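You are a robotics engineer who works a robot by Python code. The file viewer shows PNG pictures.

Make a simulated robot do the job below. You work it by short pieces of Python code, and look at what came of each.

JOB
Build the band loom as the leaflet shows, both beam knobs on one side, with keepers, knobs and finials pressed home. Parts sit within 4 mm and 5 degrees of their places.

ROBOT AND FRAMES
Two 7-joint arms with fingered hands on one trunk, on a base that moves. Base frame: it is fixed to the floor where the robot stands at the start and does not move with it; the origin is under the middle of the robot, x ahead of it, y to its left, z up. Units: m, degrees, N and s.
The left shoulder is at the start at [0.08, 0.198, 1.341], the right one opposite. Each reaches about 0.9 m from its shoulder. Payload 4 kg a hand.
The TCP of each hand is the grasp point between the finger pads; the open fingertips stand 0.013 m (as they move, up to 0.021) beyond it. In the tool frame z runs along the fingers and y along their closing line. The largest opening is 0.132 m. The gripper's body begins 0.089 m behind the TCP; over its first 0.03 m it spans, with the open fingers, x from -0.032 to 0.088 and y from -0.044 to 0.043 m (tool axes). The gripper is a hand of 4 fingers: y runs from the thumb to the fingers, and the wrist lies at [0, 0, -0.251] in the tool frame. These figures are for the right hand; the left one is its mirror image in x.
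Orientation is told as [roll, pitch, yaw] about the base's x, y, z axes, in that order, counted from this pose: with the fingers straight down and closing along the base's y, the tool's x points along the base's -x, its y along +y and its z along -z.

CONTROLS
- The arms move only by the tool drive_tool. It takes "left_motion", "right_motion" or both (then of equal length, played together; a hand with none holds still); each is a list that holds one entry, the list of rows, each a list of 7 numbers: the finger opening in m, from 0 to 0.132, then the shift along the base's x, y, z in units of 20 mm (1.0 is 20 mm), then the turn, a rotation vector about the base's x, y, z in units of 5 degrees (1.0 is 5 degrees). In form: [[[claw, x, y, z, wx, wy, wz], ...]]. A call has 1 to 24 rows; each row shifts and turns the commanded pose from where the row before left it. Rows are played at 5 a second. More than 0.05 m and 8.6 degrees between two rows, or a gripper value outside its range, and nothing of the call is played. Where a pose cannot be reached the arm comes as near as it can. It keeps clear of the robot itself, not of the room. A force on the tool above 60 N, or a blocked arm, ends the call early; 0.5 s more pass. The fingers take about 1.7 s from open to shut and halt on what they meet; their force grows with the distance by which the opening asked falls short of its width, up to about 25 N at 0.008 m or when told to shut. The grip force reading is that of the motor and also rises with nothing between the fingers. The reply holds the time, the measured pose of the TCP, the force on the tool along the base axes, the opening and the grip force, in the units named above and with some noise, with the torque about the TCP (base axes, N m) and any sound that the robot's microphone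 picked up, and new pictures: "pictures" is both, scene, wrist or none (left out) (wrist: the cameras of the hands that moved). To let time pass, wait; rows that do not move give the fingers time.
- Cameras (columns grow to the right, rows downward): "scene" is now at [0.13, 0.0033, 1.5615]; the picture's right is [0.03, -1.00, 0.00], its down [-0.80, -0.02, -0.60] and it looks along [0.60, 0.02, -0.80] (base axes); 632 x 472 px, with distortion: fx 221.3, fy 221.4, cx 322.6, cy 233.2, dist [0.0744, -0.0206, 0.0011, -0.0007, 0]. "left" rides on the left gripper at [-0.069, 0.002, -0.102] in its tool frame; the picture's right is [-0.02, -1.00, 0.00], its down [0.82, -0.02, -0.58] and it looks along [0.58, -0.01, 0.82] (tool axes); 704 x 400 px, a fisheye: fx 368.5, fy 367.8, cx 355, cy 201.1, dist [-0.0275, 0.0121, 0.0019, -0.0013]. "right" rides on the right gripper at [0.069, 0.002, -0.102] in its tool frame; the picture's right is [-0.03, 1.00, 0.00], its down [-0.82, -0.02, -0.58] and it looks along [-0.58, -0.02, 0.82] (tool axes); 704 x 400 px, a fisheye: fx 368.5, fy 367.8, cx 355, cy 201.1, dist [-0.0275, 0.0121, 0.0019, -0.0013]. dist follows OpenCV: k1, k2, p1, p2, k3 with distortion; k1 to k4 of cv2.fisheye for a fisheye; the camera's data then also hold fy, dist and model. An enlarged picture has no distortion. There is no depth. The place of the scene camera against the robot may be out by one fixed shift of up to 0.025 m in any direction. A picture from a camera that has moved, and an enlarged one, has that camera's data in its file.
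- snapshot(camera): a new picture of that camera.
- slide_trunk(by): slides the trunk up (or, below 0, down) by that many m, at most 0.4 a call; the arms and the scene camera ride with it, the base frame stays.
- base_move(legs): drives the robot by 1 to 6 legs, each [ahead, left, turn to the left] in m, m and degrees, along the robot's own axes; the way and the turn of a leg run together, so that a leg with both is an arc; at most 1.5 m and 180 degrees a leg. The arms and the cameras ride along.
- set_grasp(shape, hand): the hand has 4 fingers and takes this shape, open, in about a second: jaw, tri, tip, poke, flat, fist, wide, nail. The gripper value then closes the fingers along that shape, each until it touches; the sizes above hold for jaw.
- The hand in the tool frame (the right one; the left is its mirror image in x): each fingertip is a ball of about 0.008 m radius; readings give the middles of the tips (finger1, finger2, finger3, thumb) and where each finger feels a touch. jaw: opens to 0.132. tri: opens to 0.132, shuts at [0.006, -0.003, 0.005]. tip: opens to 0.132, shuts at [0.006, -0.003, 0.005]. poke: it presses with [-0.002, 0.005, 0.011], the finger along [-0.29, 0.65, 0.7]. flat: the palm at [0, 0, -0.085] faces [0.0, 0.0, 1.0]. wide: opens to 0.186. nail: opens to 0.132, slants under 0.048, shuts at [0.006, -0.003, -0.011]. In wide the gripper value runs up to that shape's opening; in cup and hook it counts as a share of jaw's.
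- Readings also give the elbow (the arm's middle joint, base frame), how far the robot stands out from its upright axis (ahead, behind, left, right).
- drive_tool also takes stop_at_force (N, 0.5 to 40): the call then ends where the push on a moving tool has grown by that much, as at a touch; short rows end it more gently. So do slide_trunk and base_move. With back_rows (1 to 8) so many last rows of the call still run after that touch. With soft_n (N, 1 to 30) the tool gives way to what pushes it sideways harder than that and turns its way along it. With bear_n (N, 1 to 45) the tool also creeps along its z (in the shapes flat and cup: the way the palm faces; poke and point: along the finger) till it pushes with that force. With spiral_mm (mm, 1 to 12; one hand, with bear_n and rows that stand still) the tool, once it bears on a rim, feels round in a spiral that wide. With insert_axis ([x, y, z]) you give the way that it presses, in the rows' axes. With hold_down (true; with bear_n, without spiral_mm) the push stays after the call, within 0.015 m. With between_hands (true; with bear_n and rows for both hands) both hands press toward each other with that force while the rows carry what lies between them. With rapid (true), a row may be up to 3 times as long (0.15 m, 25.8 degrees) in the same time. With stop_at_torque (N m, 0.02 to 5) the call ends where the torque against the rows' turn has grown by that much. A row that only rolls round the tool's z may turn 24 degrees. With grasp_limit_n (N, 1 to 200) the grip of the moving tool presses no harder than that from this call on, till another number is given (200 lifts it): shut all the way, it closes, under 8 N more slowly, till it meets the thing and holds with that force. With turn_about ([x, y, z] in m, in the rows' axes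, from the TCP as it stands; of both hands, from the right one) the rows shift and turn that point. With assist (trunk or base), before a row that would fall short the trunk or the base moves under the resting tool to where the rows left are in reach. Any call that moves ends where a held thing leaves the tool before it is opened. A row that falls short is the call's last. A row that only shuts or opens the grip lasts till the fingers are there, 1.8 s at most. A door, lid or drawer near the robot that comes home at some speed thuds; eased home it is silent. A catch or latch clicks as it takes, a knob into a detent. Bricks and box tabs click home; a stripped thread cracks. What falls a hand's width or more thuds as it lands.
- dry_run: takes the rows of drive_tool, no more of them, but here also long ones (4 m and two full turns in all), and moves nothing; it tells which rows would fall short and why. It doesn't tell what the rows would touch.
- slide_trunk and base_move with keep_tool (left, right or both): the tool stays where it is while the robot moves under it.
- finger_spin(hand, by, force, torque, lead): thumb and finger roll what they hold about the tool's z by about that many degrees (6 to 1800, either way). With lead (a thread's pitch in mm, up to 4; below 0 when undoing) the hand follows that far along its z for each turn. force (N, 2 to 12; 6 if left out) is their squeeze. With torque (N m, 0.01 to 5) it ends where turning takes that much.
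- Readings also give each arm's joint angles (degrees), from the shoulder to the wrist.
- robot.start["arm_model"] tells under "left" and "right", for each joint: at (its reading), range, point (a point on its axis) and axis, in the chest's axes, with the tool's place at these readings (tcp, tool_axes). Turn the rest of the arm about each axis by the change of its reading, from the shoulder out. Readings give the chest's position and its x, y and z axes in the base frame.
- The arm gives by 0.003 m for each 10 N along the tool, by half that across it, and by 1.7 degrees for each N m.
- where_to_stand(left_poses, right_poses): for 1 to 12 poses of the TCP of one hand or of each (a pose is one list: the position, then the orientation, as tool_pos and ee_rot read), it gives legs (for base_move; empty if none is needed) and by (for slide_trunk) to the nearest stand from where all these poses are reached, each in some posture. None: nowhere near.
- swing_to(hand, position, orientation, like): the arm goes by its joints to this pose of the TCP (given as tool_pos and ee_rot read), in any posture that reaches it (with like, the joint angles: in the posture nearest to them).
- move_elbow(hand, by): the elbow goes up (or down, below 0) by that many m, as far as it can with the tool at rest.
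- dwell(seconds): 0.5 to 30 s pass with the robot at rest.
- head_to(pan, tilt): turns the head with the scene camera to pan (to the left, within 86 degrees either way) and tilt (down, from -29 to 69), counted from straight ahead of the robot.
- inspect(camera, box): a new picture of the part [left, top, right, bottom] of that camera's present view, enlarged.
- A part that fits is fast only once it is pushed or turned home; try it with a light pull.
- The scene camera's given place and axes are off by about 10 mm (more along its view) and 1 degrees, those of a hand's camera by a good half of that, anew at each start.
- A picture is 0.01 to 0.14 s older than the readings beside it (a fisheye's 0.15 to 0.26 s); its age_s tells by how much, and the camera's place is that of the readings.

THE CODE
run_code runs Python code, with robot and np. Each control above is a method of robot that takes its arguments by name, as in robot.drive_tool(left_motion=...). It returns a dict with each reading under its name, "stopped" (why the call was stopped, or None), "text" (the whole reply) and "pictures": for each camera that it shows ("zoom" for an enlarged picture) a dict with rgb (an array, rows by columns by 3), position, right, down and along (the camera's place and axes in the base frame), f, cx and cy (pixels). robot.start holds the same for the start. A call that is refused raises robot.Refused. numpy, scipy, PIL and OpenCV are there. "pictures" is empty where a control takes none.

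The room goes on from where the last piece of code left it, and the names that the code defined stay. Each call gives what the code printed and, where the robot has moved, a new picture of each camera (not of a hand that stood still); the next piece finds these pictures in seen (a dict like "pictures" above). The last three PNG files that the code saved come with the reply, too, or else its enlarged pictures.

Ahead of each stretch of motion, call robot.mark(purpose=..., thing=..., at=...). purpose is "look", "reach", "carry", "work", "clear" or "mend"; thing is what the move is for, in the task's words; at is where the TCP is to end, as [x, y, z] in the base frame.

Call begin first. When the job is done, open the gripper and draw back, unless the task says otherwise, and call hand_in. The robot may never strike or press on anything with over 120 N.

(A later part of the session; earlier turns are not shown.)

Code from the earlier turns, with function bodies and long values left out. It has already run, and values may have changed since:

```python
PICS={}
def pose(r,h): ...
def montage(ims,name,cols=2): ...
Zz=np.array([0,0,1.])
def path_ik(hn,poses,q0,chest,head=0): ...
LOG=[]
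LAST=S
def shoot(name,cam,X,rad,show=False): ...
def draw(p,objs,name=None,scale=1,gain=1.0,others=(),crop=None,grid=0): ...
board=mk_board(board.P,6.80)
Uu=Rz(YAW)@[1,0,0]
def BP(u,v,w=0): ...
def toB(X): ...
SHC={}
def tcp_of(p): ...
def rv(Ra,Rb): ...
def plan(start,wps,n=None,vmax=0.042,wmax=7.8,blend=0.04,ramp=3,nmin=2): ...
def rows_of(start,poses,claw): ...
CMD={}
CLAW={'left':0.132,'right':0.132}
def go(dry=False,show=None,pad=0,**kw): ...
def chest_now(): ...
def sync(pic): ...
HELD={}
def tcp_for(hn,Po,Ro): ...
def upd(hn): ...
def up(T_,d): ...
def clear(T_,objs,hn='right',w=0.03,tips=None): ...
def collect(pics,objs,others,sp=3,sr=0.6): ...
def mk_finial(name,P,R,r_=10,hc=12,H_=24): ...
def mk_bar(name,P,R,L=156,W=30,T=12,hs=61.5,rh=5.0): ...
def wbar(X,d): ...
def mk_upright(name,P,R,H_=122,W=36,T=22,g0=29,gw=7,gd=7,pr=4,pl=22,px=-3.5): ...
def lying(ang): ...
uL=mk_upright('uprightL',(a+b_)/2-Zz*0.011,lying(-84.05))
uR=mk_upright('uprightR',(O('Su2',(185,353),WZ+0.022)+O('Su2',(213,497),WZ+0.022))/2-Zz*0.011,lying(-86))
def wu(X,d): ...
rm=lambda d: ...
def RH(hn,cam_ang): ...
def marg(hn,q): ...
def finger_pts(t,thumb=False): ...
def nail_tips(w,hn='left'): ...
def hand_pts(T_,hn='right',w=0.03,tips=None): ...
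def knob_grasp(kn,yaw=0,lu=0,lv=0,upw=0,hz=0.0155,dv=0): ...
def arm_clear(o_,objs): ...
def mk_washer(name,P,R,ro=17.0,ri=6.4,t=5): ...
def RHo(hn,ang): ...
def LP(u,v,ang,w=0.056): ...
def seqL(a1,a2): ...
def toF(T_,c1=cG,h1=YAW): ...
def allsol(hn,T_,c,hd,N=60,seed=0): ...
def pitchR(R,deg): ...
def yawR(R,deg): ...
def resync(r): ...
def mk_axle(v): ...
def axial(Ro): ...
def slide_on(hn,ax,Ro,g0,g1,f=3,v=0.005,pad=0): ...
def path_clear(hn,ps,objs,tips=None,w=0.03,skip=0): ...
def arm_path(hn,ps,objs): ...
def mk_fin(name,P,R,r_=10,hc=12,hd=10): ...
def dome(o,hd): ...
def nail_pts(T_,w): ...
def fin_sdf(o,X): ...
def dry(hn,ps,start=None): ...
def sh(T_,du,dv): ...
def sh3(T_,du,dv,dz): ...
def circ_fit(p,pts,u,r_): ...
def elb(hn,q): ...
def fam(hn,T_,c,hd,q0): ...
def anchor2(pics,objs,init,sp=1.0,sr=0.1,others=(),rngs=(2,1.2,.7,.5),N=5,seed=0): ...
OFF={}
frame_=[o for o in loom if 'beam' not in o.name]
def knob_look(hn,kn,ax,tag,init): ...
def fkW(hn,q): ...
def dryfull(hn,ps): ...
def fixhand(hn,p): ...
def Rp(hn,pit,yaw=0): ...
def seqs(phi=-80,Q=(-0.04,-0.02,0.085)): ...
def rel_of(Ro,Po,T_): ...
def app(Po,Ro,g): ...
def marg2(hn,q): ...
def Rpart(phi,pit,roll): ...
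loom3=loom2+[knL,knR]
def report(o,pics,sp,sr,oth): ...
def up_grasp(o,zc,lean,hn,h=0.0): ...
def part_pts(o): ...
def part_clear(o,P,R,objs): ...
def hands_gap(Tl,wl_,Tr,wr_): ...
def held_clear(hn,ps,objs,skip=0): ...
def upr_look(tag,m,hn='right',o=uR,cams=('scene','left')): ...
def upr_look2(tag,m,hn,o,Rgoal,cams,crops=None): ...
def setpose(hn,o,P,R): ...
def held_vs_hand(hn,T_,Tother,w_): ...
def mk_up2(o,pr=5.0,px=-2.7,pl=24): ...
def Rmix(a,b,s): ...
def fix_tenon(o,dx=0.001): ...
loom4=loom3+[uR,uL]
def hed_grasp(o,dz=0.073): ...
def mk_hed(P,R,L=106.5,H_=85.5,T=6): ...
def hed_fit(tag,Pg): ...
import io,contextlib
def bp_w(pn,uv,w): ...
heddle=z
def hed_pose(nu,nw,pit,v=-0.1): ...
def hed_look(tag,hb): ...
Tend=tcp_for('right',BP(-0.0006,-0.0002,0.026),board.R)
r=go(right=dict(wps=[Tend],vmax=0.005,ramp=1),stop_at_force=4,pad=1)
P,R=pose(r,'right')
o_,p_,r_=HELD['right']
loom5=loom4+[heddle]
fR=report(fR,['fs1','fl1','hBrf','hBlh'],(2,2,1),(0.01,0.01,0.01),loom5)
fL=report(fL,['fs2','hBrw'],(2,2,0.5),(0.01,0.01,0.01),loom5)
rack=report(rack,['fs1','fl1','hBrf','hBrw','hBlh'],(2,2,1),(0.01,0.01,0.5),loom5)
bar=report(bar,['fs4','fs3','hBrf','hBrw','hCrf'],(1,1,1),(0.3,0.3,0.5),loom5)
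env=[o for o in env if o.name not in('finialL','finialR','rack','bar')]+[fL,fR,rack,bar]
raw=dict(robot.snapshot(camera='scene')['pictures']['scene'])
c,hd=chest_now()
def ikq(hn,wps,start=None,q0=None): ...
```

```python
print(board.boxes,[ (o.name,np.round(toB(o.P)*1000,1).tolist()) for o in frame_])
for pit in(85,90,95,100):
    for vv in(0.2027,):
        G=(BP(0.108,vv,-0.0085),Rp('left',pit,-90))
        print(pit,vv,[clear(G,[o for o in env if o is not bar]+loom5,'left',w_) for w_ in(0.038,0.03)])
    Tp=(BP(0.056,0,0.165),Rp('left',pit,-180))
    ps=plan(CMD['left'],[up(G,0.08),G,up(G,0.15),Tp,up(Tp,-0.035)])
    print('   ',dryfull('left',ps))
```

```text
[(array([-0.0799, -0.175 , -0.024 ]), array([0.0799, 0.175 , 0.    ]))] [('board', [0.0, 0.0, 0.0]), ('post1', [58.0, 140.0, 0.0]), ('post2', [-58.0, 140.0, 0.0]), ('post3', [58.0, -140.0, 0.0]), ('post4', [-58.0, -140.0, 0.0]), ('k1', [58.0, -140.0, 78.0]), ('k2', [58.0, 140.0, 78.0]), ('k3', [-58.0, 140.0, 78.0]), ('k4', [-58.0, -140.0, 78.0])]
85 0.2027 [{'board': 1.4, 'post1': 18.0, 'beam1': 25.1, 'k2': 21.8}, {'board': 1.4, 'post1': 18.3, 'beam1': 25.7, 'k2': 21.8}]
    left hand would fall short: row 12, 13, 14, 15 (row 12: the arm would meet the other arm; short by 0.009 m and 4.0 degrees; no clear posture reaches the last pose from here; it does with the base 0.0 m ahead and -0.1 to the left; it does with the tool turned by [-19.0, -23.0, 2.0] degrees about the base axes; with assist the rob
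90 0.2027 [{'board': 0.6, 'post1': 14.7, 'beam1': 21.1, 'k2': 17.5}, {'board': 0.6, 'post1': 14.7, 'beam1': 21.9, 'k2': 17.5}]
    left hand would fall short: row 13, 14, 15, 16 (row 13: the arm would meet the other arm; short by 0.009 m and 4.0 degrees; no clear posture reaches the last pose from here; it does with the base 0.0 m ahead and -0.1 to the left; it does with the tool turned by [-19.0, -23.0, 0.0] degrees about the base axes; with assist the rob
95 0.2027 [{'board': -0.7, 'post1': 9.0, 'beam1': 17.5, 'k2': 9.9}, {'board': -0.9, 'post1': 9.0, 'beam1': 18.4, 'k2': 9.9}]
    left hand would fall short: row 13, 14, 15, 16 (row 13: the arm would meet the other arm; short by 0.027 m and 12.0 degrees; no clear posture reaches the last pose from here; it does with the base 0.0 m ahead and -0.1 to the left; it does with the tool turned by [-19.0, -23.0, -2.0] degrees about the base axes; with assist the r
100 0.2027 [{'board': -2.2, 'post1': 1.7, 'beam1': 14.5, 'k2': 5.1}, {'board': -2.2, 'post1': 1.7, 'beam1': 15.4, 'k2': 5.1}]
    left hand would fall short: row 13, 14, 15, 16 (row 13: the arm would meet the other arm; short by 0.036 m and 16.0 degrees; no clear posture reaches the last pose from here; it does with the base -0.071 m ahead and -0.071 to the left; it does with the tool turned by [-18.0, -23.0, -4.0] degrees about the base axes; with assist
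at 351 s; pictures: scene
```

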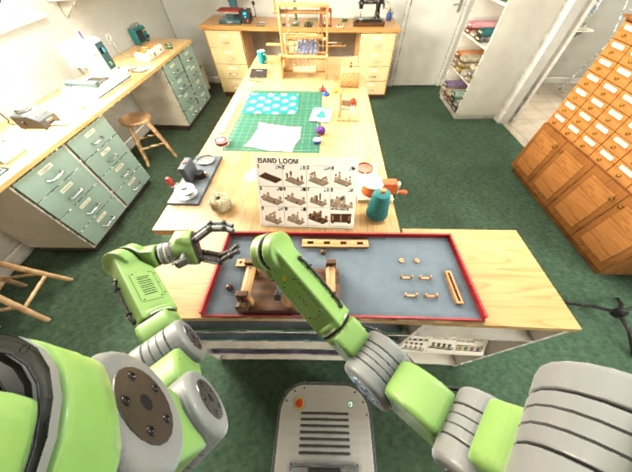

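```python
print(LAST['left_fingertips'],LAST['left_gripper_width'])
seenw={}
for L in LOG:
    for hn in('left','right'):
        if hn+'_fingertips' in L and L.get(hn+'_shape')=='jaw': seenw.setdefault(round(L[hn+'_gripper_width'],2),[]).append(np.array(L[hn+'_fingertips'])[:,2])
print({k:np.round(np.median(v,0)*1000,1).tolist() for k,v in sorted(seenw.items())})
def pinch(hn,M,R):
    sx=1 if hn=='right' else -1
    return (np.array(M)-R@np.array([sx*0.0183,0,0.0047]),R)
fR.P=BP(*(toB(fR.P)[:2]),-0.0268)
for pit,yaw in((95,0),(95,-15),(93,-20),(97,-20)):
    G=pinch('right',fR.P+Zz*0.0105,Rp('right',pit,yaw))
    print(pit,yaw,clear(G,[o for o in env if o is not fR]+loom5,'right',0.034))
    T0=CMD['right']; mid=(BP(0.09,-0.07,0.175),Rp('right',100,-90))
    ps=plan(T0,[up(T0,0.075),mid,up(G,0.12),G])
    print('   ',len(ps),ikq('right',[up(T0,0.075),mid,up(G,0.12),G]),'|',dryfull('right',ps))
print(np.round(Rp('left',85,-90).T@board.R,2))
```

```text
[[-0.018, 0.0352, 0.0042], [0.0177, 0.0356, 0.0052], [0.018, -0.035, 0.0057], [-0.0188, -0.0351, 0.0041]] 0.0548
{0.0: [4.9, 5.1, 5.0, 3.7], 0.01: [4.5, 3.9, 3.9, 4.6], 0.02: [4.6, 4.0, 4.4, 4.4], 0.03: [4.8, 4.9, 5.0, 5.0], 0.04: [4.8, 4.7, 5.1, 5.2], 0.05: [4.8, 5.2, 5.3, 4.5], 0.13: [4.6, 5.8, 5.2, 5.0]}
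95 0 {'rack': 15.5}
    30 worst 0.2 minmarg 8 end [-22.  54.   5.  13. 154.  92. -96.] marg 10 elbow [355.0, -88.0, -154.0] [205.0, -148.0, -99.0] | every row is in reach
95 -15 {'rack': 7.5}
    28 worst 0.1 minmarg 8 end [-22.  53.   6.  14. 156.  92. -82.] marg 8 elbow [354.0, -89.0, -157.0] [203.0, -149.0, -101.0] | every row is in reach
93 -20 {'board': 29.7, 'rack': 5.3}
    27 worst 0.1 minmarg 10 end [-22.  46.  14.  15. 154.  93. -76.] marg 10 elbow [342.0, -90.0, -168.0] [191.0, -152.0, -116.0] | every row is in reach
97 -20 {'rack': 4.6}
    27 worst 1.2 minmarg 6 end [-21.  64. -12.  19. 158.  91. -78.] marg 6 elbow [364.0, -88.0, -147.0] [220.0, -144.0, -73.0] | every row is in reach
[[-0.    1.   -0.09]
 [ 1.    0.    0.  ]
 [ 0.   -0.09 -1.  ]]
at 351 s; pictures: scene
```

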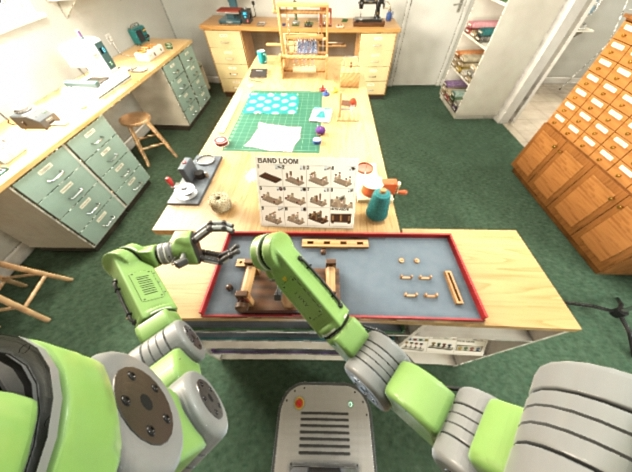

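```python
RfR=Rp('right',92,-4); GfR=pinch('right',fR.P+Zz*0.0105,RfR)
RBar=Rp('left',86,-90)
def grip4(hn,M,R): return (np.array(M)-R@np.array([0,0,0.0047]),R)
GB=grip4('left',bar.W([0,0.0568,0.0065]),RBar)
print(np.round(toB(GB[0])*1000,1),clear(GB,[o for o in env if o is not bar]+loom5,'left',0.038))
CMD['left']=tcp_of(PICS['fl2'])
T0=CMD['right']
pr=plan(T0,[up(T0,0.08),(BP(0.07,-0.06,0.175),Rp('right',100,-110)),(BP(0.14,-0.112,0.11),Rp('right',94,-30)),up(GfR,0.06),up(GfR,0.03)],blend=0.03,wmax=8.2)
pl=plan(CMD['left'],[(BP(0.10,0.205,0.12),Rp('left',70,-90)),up(GB,0.07),up(GB,0.024)],n=len(pr)-4)
print(len(pr),len(pl))
objs=env+[uL,uR,heddle]
print(path_clear('right',pr,objs,w=0.036,skip=2)); print(path_clear('left',pl,objs,w=0.05))
pl2=[CMD['left']]*4+pl
print('gap',min(hands_gap(a_,0.05,b_,0.036) for a_,b_ in zip(pl2,pr)))
o=arm_path('right',pr,objs); o=arm_path('left',pl,objs)
def dry2(pl,pr):
    n=max(len(pl),len(pr)); pl=pl+[pl[-1]]*(n-len(pl)); pr=pr+[pr[-1]]*(n-len(pr)); k=int(np.ceil(n/24))
    return robot.dry_run(left_motion=[rows_of(CMD['left'],pl[::-1][::k][::-1],CLAW['left'])],right_motion=[rows_of(CMD['right'],pr[::-1][::k][::-1],CLAW['right'])])['text'].split('\n')[0][:400]
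print(dry2(pl2,pr+plan(pr[-1],[GfR])))
Tp=(BP(0.0568,0,0.165),Rp('left',86,-180))
pl3=pl2+plan(pl2[-1],[GB,up(GB,0.13),Tp,up(Tp,-0.035)])
print(dry2(pl3,pr+plan(pr[-1],[GfR,(BP(0.08,-0.2,0.13),Rp('right',92,-60))])))
```

```text
[107.9 203.9  -8.3] {'board': 2.5, 'post1': 18.9, 'beam1': 25.4, 'k2': 21.6}
27 23
{'uprightR': (29.7, 9), 'finialR': (18.3, 26), 'rack': (25.4, 26)}
{'k2': (19.7, 20), 'post1': (19.0, 20), 'beam1': (22.0, 22), 'board': (8.0, 22), 'bar': (16.5, 22)}
gap 90.8
 worst 0.1 min margin 12 arm clear 129 end q [-22.  37.  29.  14. 150.  99. -95.] max dq 10.0
 worst 0.1 min margin 17 arm clear 92 end q [  18.   18.   25.   55.   46. -123.   25.] max dq 9.0
every row is in reach
every row is in reach
at 351 s; pictures: scene
```

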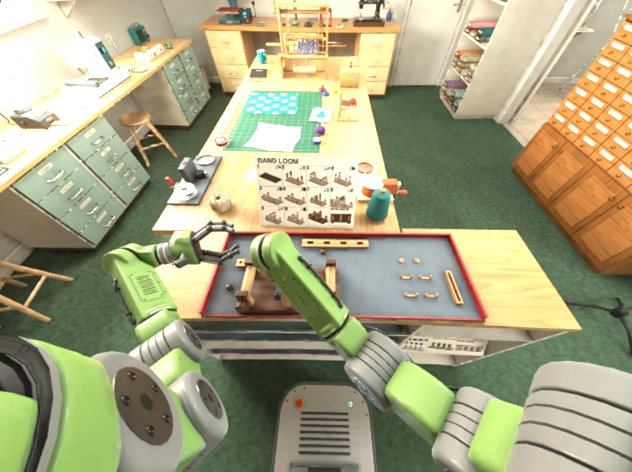

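```python
robot.mark(purpose='clear',thing='heddle',at=pr[4][0].tolist())
HELD.pop('right')
r=go(right=dict(poses=[CMD['right']]+pr[:5],claw=0.036))
robot.mark(purpose='reach',thing='top bar (left hand) and finial (right hand)',at=GB[0].tolist())
pl=plan(CMD['left'],[(BP(0.10,0.205,0.12),Rp('left',70,-90)),up(GB,0.07),up(GB,0.024)],n=22)
r=go(right=dict(poses=pr[5:],claw=0.036),left=dict(poses=pl,claw=0.039),pad=2)
shoot('gBl','left',bar.W([0,0.04,0.006]),0.06); shoot('gBl2','left',BP(0.08,0.15,0.0),0.1); shoot('gFr','right',fR.P+Zz*0.012,0.03); shoot('gFr2','right',fR.P+Uu*0.02,0.08)
montage([draw('gBl',[bar,board],None,gain=1.3,others=loom4),draw('gBl2',[bar]+frame_,None,gain=1.3,others=loom4),draw('gFr',[fR,rack],None,gain=1.3),draw('gFr2',[fR,rack,board],None,gain=1.3)],'a.png')
```

```text
t=353.6 stopped=None
 right: P=[0.5593, 0.1633, 1.0988] rot=[0.4, -14.3, 23.7] F=[-0.7, -1.1, 0.0] T=[-0.04, 0.01, -0.02] w=0.0355 g=0.1 q=[-42.3, -0.9, 60.1, 63.1, 120.0, 140.1, 58.5]
  right joints allow a turn about the tool's z of: [130.0, -240.0]
  stops so far: 3
  right in board mm [ 15.2 -12.4 186.7] minus aim mm [0.4 1.9 3.7] deg [0.11 0.03 0.14]
t=359.6 stopped=None
 left: P=[0.6293, 0.3853, 0.9275] rot=[-0.1, -4.1, -83.5] F=[-0.1, -0.2, -0.4] T=[0.01, 0.02, -0.02] w=0.0404 g=0.1 q=[17.6, 16.3, 29.3, 54.2, 48.3, -126.0, 27.6]
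 right: P=[0.7013, 0.08, 0.9319] rot=[0.3, -2.4, -176.9] F=[0.6, -0.2, -1.3] T=[-0.05, -0.01, -0.01] w=0.0355 g=0.1 q=[-22.6, 35.4, 32.8, 16.1, 148.0, 104.4, -96.9]
  left_mean force: [0.17, -0.22, 0.16]
  right_mean force: [-0.03, -0.1, -0.07]
  left joints allow a turn about the tool's z of: [200.0, -150.0]
  right joints allow a turn about the tool's z of: [270.0, -80.0]
  stops so far: 3
  left in board mm [111.  199.7  15.4] minus aim mm [ 3.1 -4.2 -0.3] deg [-0.1   0.1  -0.32]
  right in board mm [ 146.3 -112.    19.8] minus aim mm [-1.   0.8  0.7] deg [-0.27  0.42  0.3 ]
at 360 s; pictures: scene, right, left, a.png
```

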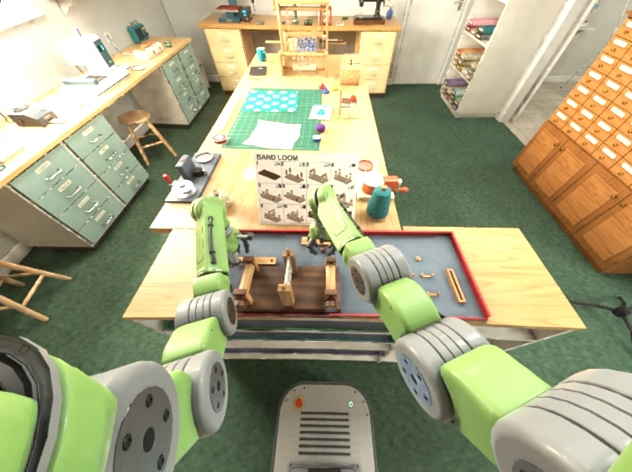

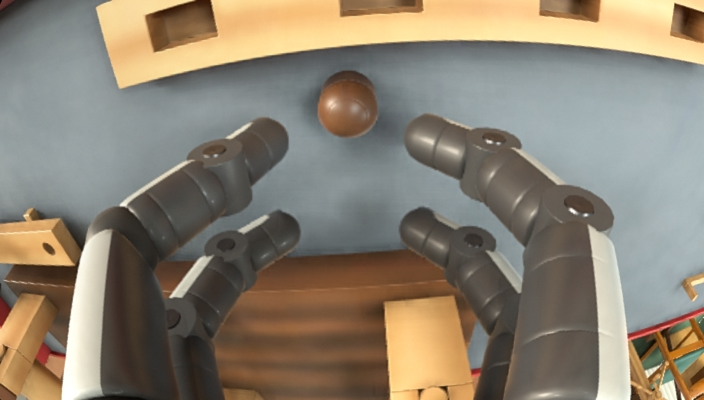

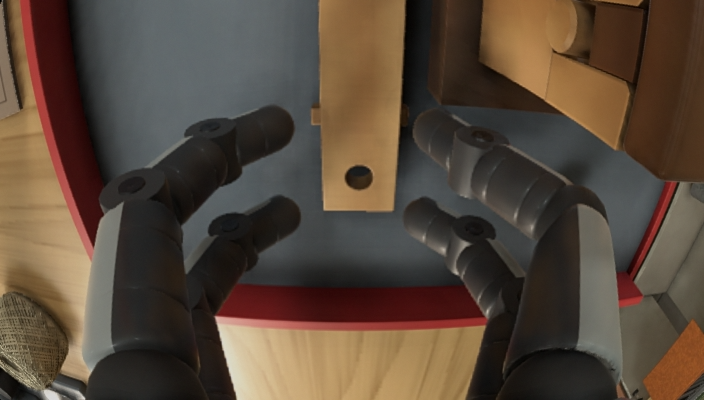

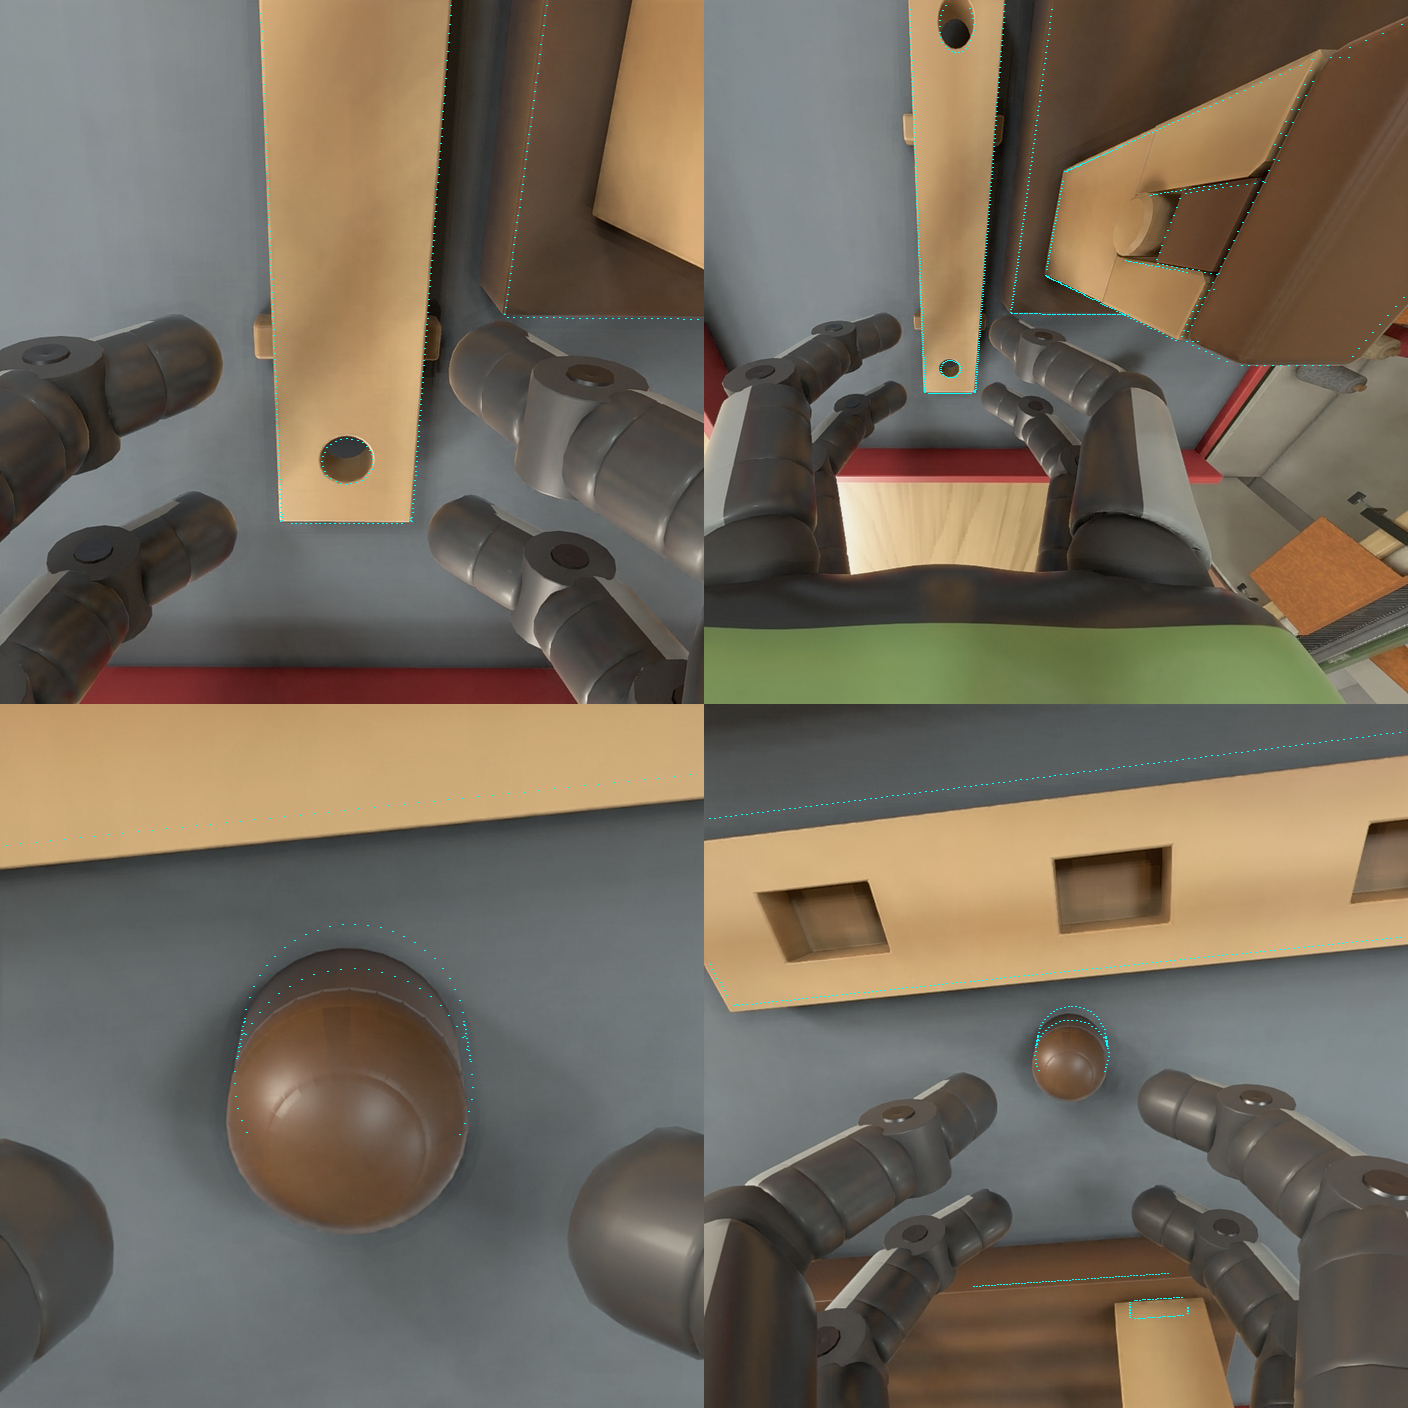

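```python
shoot('gBl3','left',BP(0.108,0.185,-0.02),0.028); shoot('gBl4','left',BP(0.108,0.115,-0.02),0.05)
anchor2(['gBl','gBl2','gBl4'],[board,bar],(0,0,0),sp=1.5,sr=0.15,others=loom5,N=8); sync('gBl')
shoot('gFr3','right',BP(0.1,-0.1,0),0.12)
shoot('gs1','scene',fR.P+Zz*0.01,0.05); shoot('gs2','scene',board.P,0.2)
anchor2(['gs2'],frame_+[uL,uR],(0,0,0),sp=1.5,sr=0.15,others=loom5,N=8)
anchor2(['gFr2','gFr3'],[board]+frame_[3:4]+[uR],(-2,0,0),sp=1.5,sr=0.15,others=loom5,N=10)
montage([draw('gBl3',[bar,board],None,gain=1.6,others=loom4),draw('gBl4',[bar,board],None,gain=1.6,others=loom4),draw('gFr3',[fR,rack,uR]+frame_,None,gain=1.3,others=loom5),draw('gs2',[fR,bar,heddle,uL,uR]+frame_,None,gain=1.1,others=loom5)],'a.png')
```

```text
anchor ('left', 359.6) mm [-0.11  0.63 -0.56] deg [0.07 0.02 0.09] n 597 med 0.06 score 490
 sync left true-cmd mm [ 2.81 -4.26  1.1 ] deg [ 0.03  0.14 -0.22]
anchor ('scene', 359.6) mm [-0.92 -1.81 -0.78] deg [ 0.12 -0.07  0.03] n 1674 med 0.19 score 860
anchor ('right', 359.6) mm [-0.15 -0.96 -1.86] deg [ 0.21 -0.04  0.05] n 353 med 0.11 score 243
at 360 s; pictures: a.png
```

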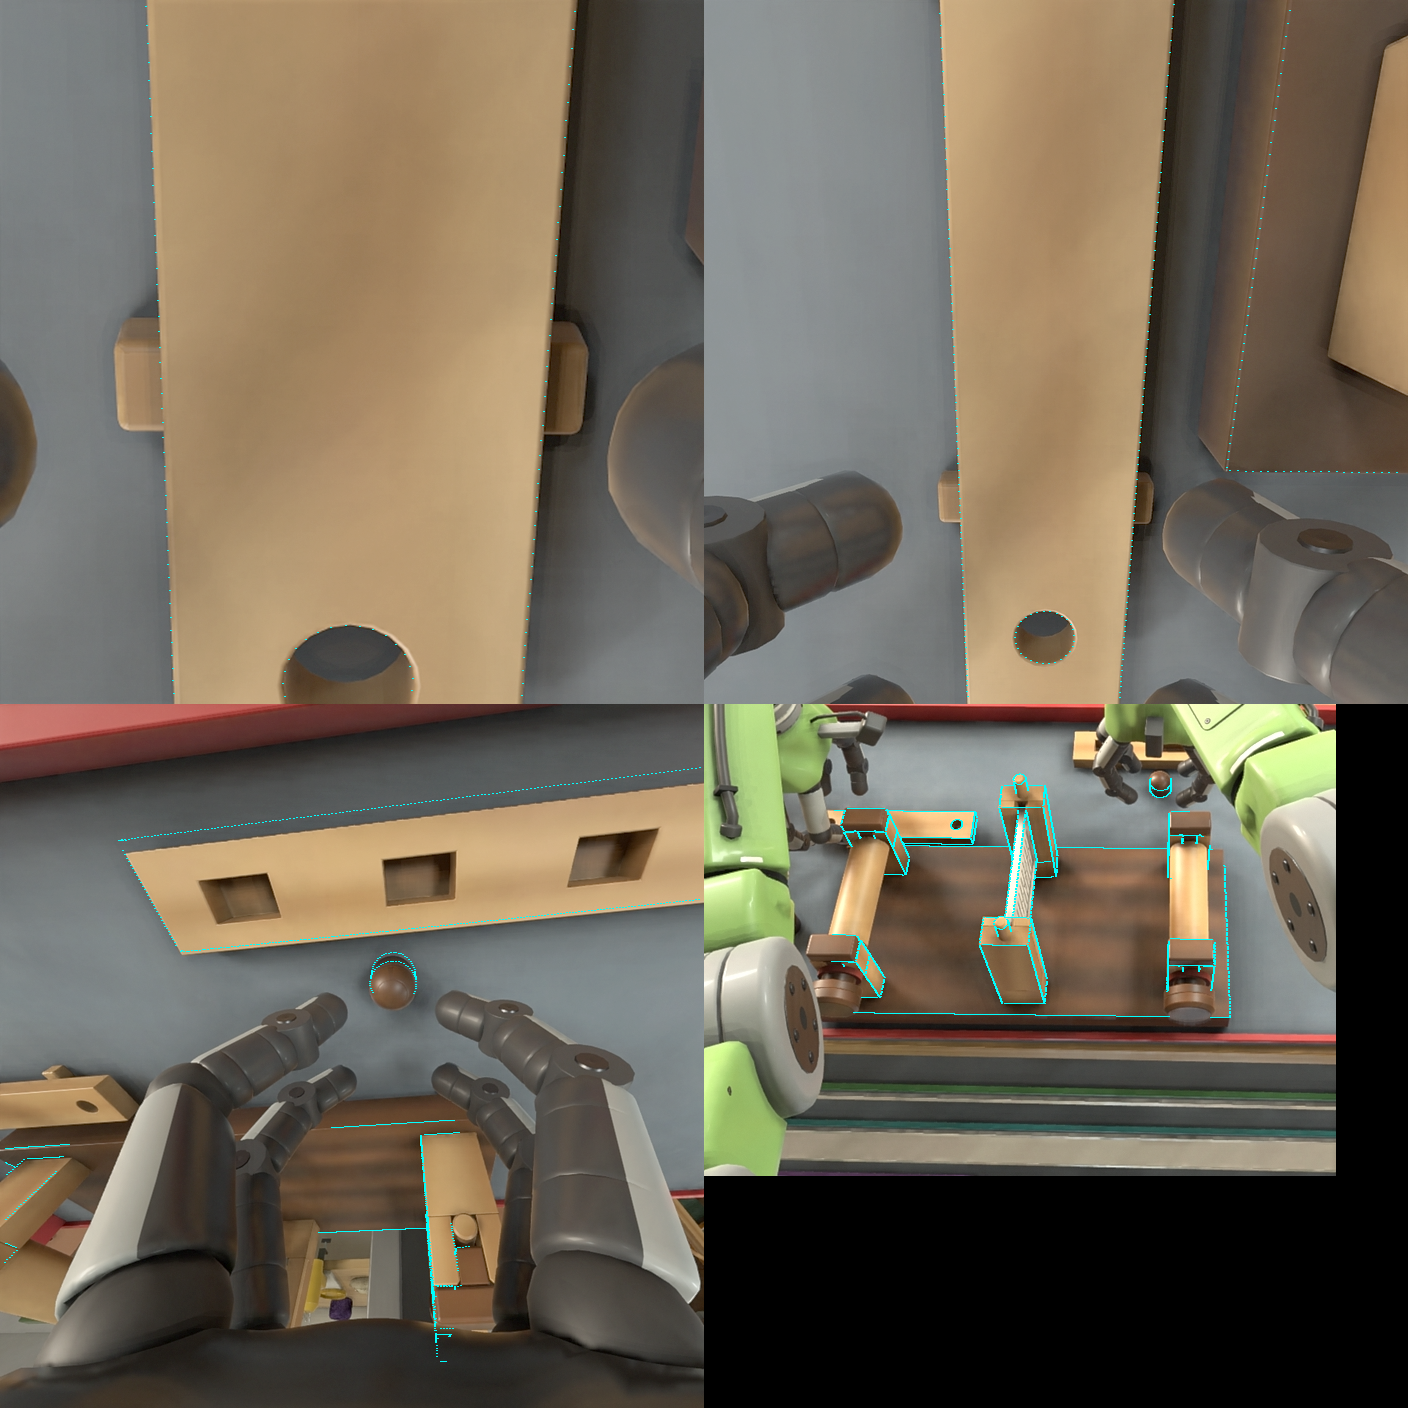

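```python
shoot('rs1','right',BP(0.115,0.105,-0.018),0.03); shoot('rs2','left',BP(0.126,0.187,-0.018),0.012); shoot('rs3','left',BP(0.124,0.107,-0.018),0.03); shoot('rs4','scene',BP(0.095,0.107,-0.018),0.03)
montage([draw(k,[bar],None,gain=1.3,others=loom4,grid=100) for k in('rs1','rs2','rs3','rs4')],'a.png')
```

```text
at 360 s; pictures: a.png
```

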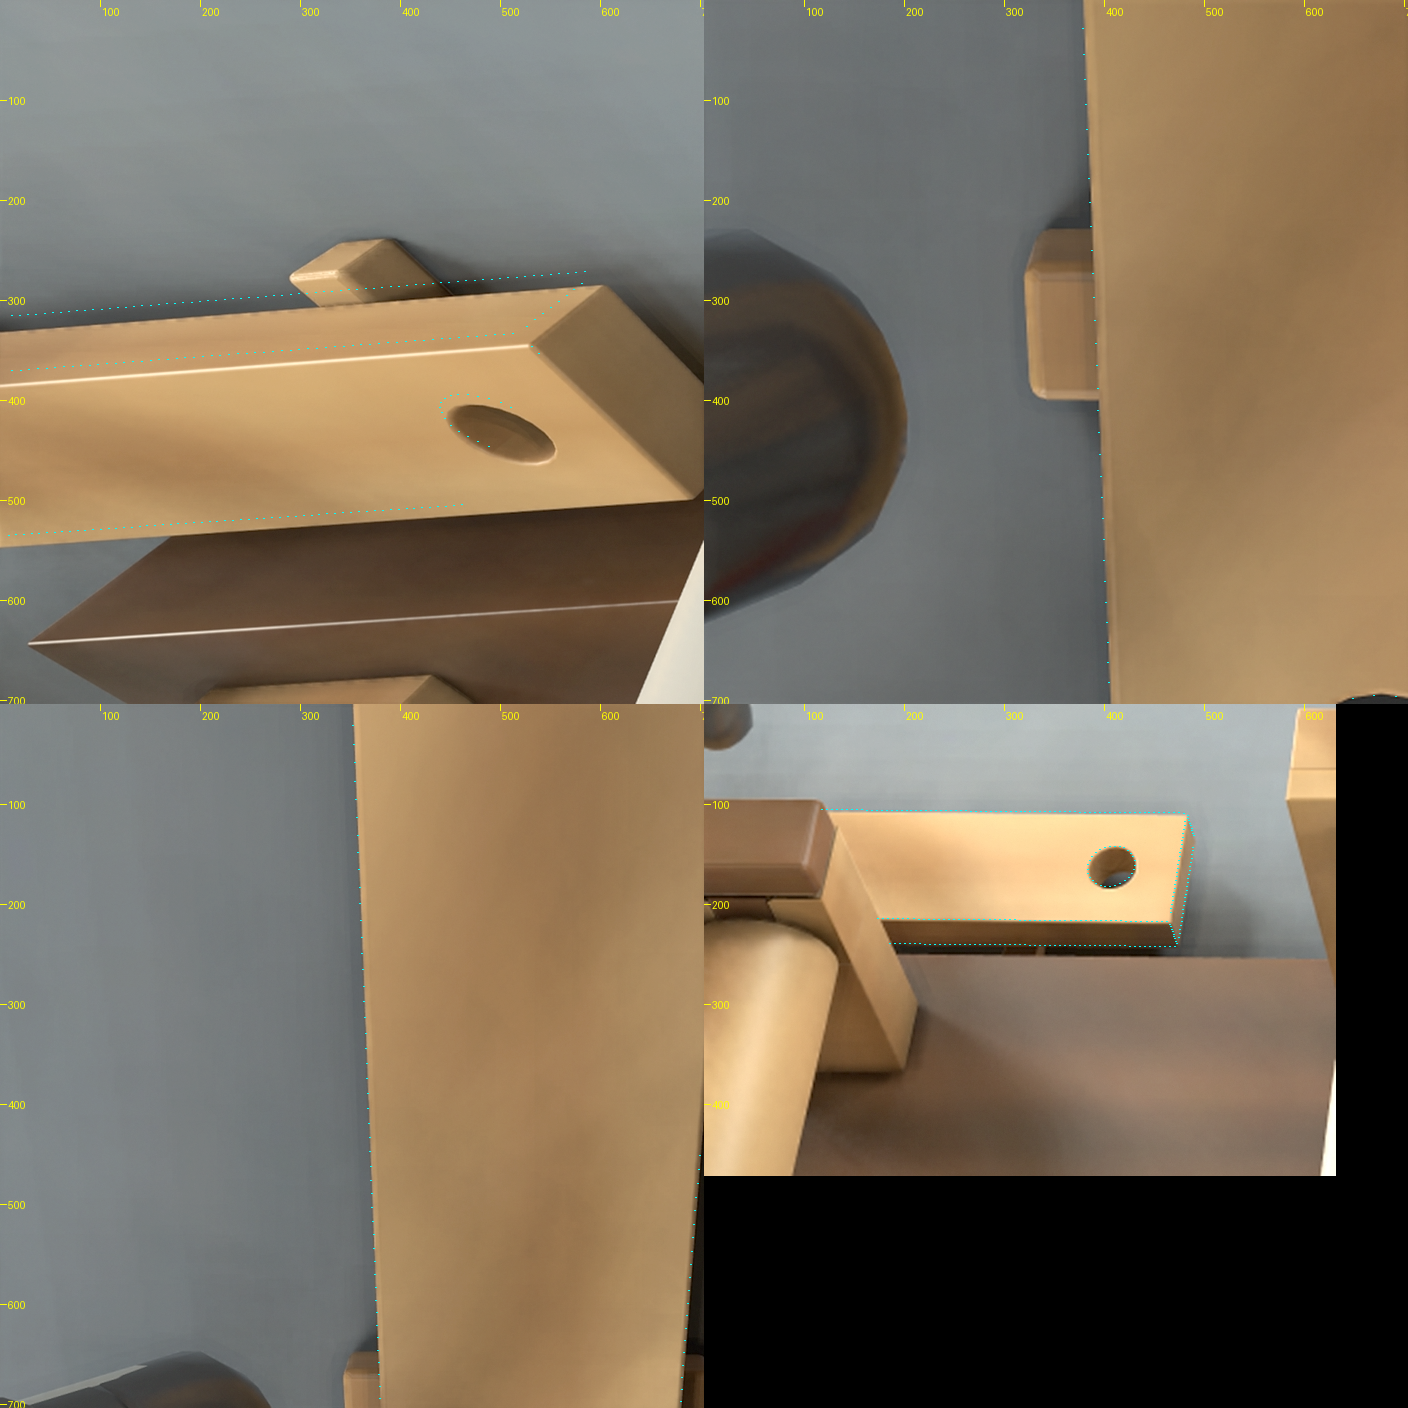

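```python
print([bp_w('rs2',uv,-19.6) for uv in[(327,268),(331,396)]])
best=None
for ini in[(0,0,0),(-2,0,0),(-2,-1,-2),(-3,0,1),(-1,-1,2)]:
    with contextlib.redirect_stdout(io.StringIO()) as s_:
        anchor2(['gFr2','gFr3','rs1'],[board,bar,frame_[3],frame_[1],uR],ini,sp=1.5,sr=0.2,others=loom5,N=5)
    t_=s_.getvalue().strip(); sc=int(t_.split()[-1]); print(t_)
    if best is None or sc>best[0]: best=(sc,SHC[PICS['gFr2']['shot']].copy())
SHC[PICS['gFr2']['shot']]=best[1]
f2=report(fR,['gFr','gFr2','gs1','fl1'],(2,2,1),(0.01,0.01,0.01),loom5)
f3=report(fR,['gFr','gFr2'],(2,2,0.01),(0.01,0.01,0.01),loom5)
montage([draw('gFr',[f2],None,gain=1.3),draw('gFr3',[f2,rack,uR,bar]+frame_,None,gain=1.3,others=loom5),draw('gs1',[f2],None,gain=1.1),draw('fl1',[f2],None,gain=1.1)],'a.png')
print(np.round(toB(tcp_of(PICS['gFr'])[0])*1000,2))
```

```text
[array([127.28, 183.2 ]), array([127.42, 190.54])]
anchor ('right', 359.6) mm [ 0.76 -1.59 -0.93] deg [ 0.06 -0.09 -0.25] n 736 med 0.12 score 450
anchor ('right', 359.6) mm [ 0.74 -1.55 -0.92] deg [ 0.05 -0.09 -0.24] n 719 med 0.11 score 434
anchor ('right', 359.6) mm [ 0.68 -1.65 -1.04] deg [ 0.07 -0.08 -0.27] n 719 med 0.12 score 438
anchor ('right', 359.6) mm [ 0.63 -1.12  0.49] deg [ 0.36 -0.4   0.08] n 501 med 0.19 score 221
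anchor ('right', 359.6) mm [ 0.84 -0.91 -0.19] deg [ 0.2  -0.25  0.07] n 584 med 0.19 score 281
finialR [ 164.7 -114.3  -26.9] turn [0. 0. 0.] score 0.48
finialR [ 164.6 -114.4  -26.8] turn [-0.  0. -0.] score 0.74
[ 146.75 -112.73   19.12]
at 360 s; pictures: a.png
```

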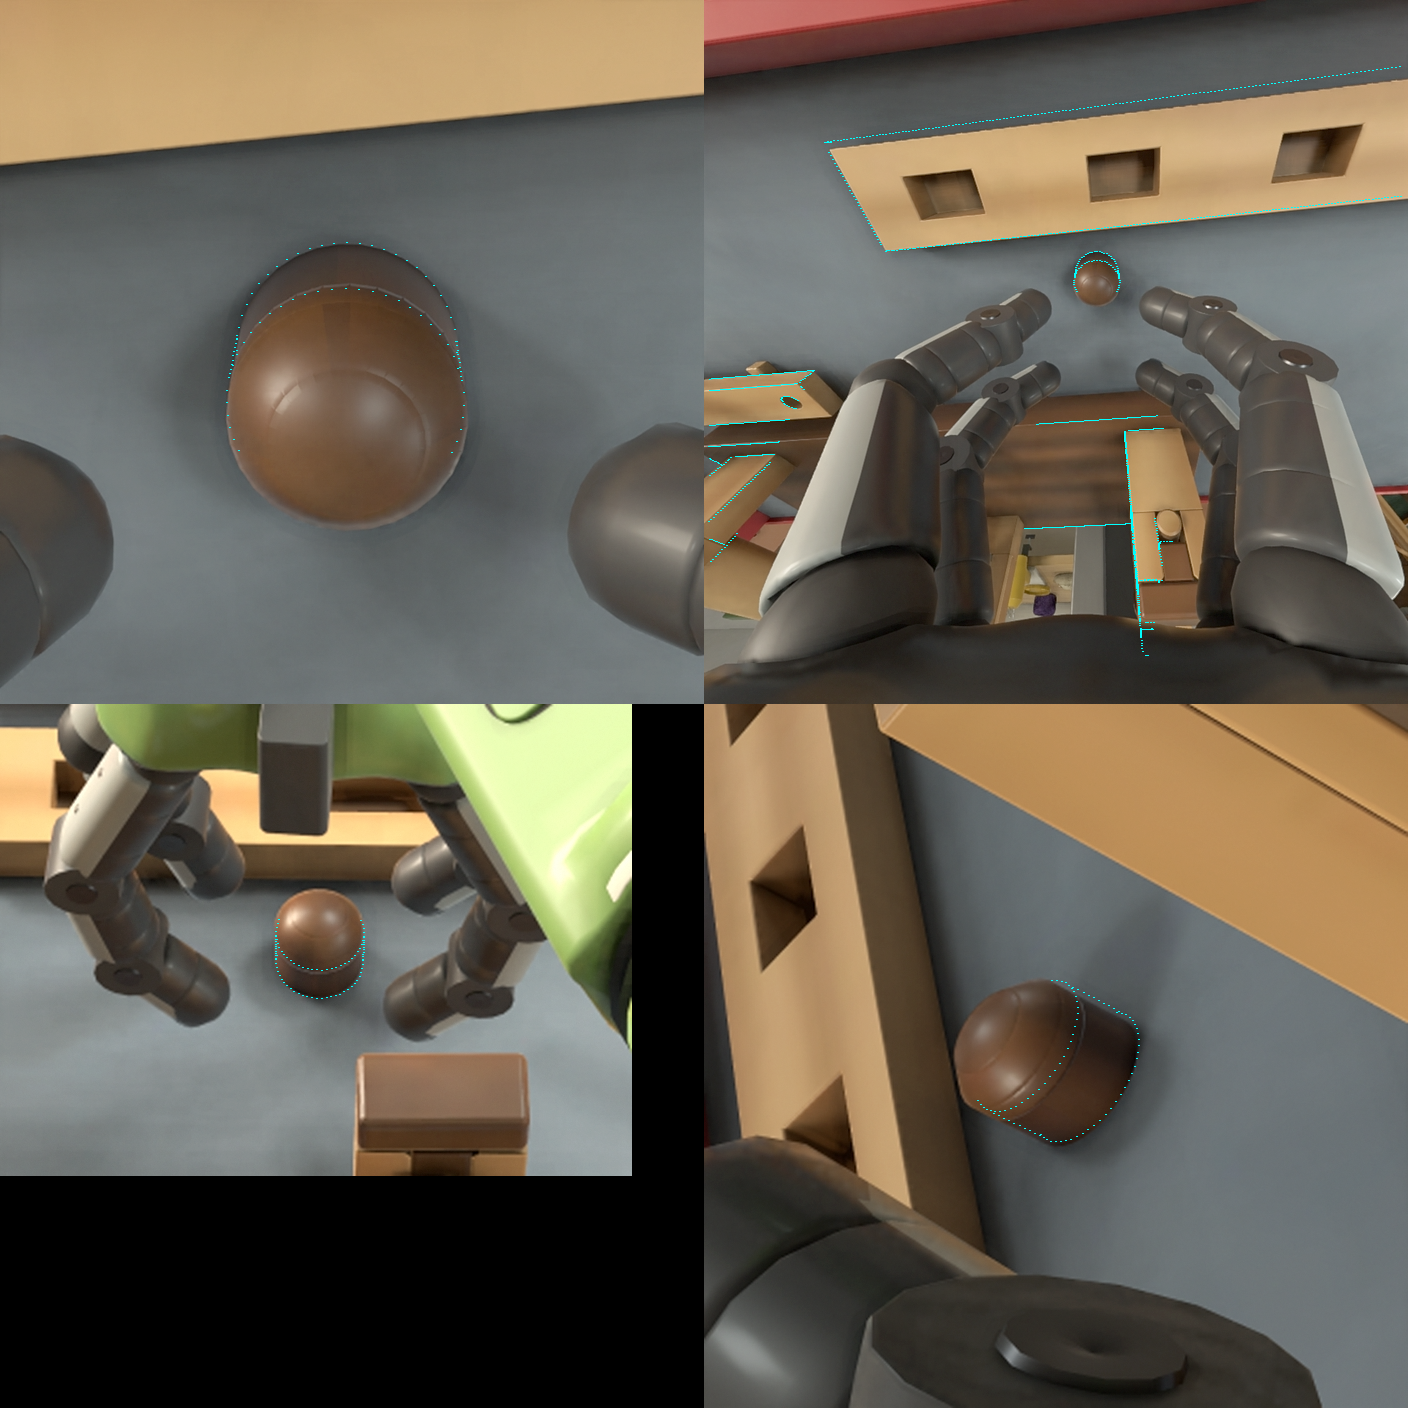

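```python
fR=f2; sync('gFr')
GfR=pinch('right',fR.P+Zz*0.0102,RfR)
GB=grip4('left',bar.W([0,0.0568,0.0073]),RBar)
print(np.round(toB(GB[0])*1000,1))
r=go(left=dict(wps=[up(GB,0.014),GB],blend=0.004,vmax=0.007,wmax=1,ramp=2,n=7),right=dict(wps=[up(GfR,0.018),GfR],blend=0.004,vmax=0.008,wmax=1,ramp=2,n=7),pad=2)
shoot('gCl','left',bar.W([0,0.05,0.006]),0.05); shoot('gCl2','left',BP(0.08,0.15,0.0),0.1); shoot('gCr','right',fR.P+Zz*0.012,0.03); shoot('gCr3','right',BP(0.1,-0.1,0),0.12); shoot('gCs','scene',fR.P+Zz*0.01,0.04)
anchor2(['gCl','gCl2'],[board,bar],OFF['left'],sp=1.5,sr=0.15,others=loom5,N=8)
anchor2(['gCr','gCr3'],[board,fR,frame_[3],bar],(0.7,-1.5,-1),sp=1.2,sr=0.15,others=loom5,N=8)
for k,G in(('gCl',GB),('gCr',GfR)):
    P_,R_=tcp_of(PICS[k]); print(k,np.round((P_-G[0])@board.R*1000,2),np.round(np.degrees(rv(G[1],R_))@board.R,2))
montage([draw('gCl',[bar,board],None,gain=1.5,others=loom4),draw('gCr',[fR],None,gain=1.3),draw('gCr3',[fR,bar]+frame_,None,gain=1.3,others=loom5),draw('gCs',[fR],None,gain=1.1)],'a.png')
```

```text
sync right true-cmd mm [-0.56  0.05  0.09] deg [-0.27  0.27 -0.06]
[107.9 203.9  -7.5]
t=361.5 stopped=None
 left: P=[0.6252, 0.3887, 0.905] rot=[-0.2, -4.1, -83.5] F=[-0.3, 0.5, 0.3] T=[0.0, -0.02, 0.0] w=0.0404 g=0.1 q=[18.3, 17.0, 26.4, 53.5, 45.5, -121.4, 24.0]
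 right: P=[0.7034, 0.0814, 0.9019] rot=[-0.3, -2.0, -176.9] F=[-0.1, 0.1, 0.0] T=[0.02, 0.02, 0.01] w=0.0355 g=0.1 q=[-22.4, 38.5, 24.9, 17.3, 150.7, 98.9, -94.6]
  left_mean force: [-0.35, 0.3, -0.12]
  right_mean force: [0.02, -0.07, -0.15]
  left joints allow a turn about the tool's z of: [200.0, -150.0]
  right joints allow a turn about the tool's z of: [270.0, -80.0]
  stops so far: 3
  left in board mm [107.4 203.6  -7.1] minus aim mm [-0.5 -0.4  0.4] deg [-0.1   0.2  -0.32]
  right in board mm [ 148.6 -110.8  -10.2] minus aim mm [2.  2.2 1.1] deg [ 0.3  -0.02  0.28]
anchor ('left', 361.5) mm [-0.64 -0.16 -0.89] deg [-0.07  0.04  0.06] n 427 med 0.09 score 308
anchor ('right', 361.5) mm [-0.32 -1.23 -0.23] deg [-0.23 -0.04 -0.08] n 605 med 0.23 score 288
gCl [-0.28  1.14  0.19] [-0.05  0.15 -0.24]
gCr [1.25 0.45 2.49] [-0.06 -0.21  0.15]
at 362 s; pictures: scene, right, left, a.png
```

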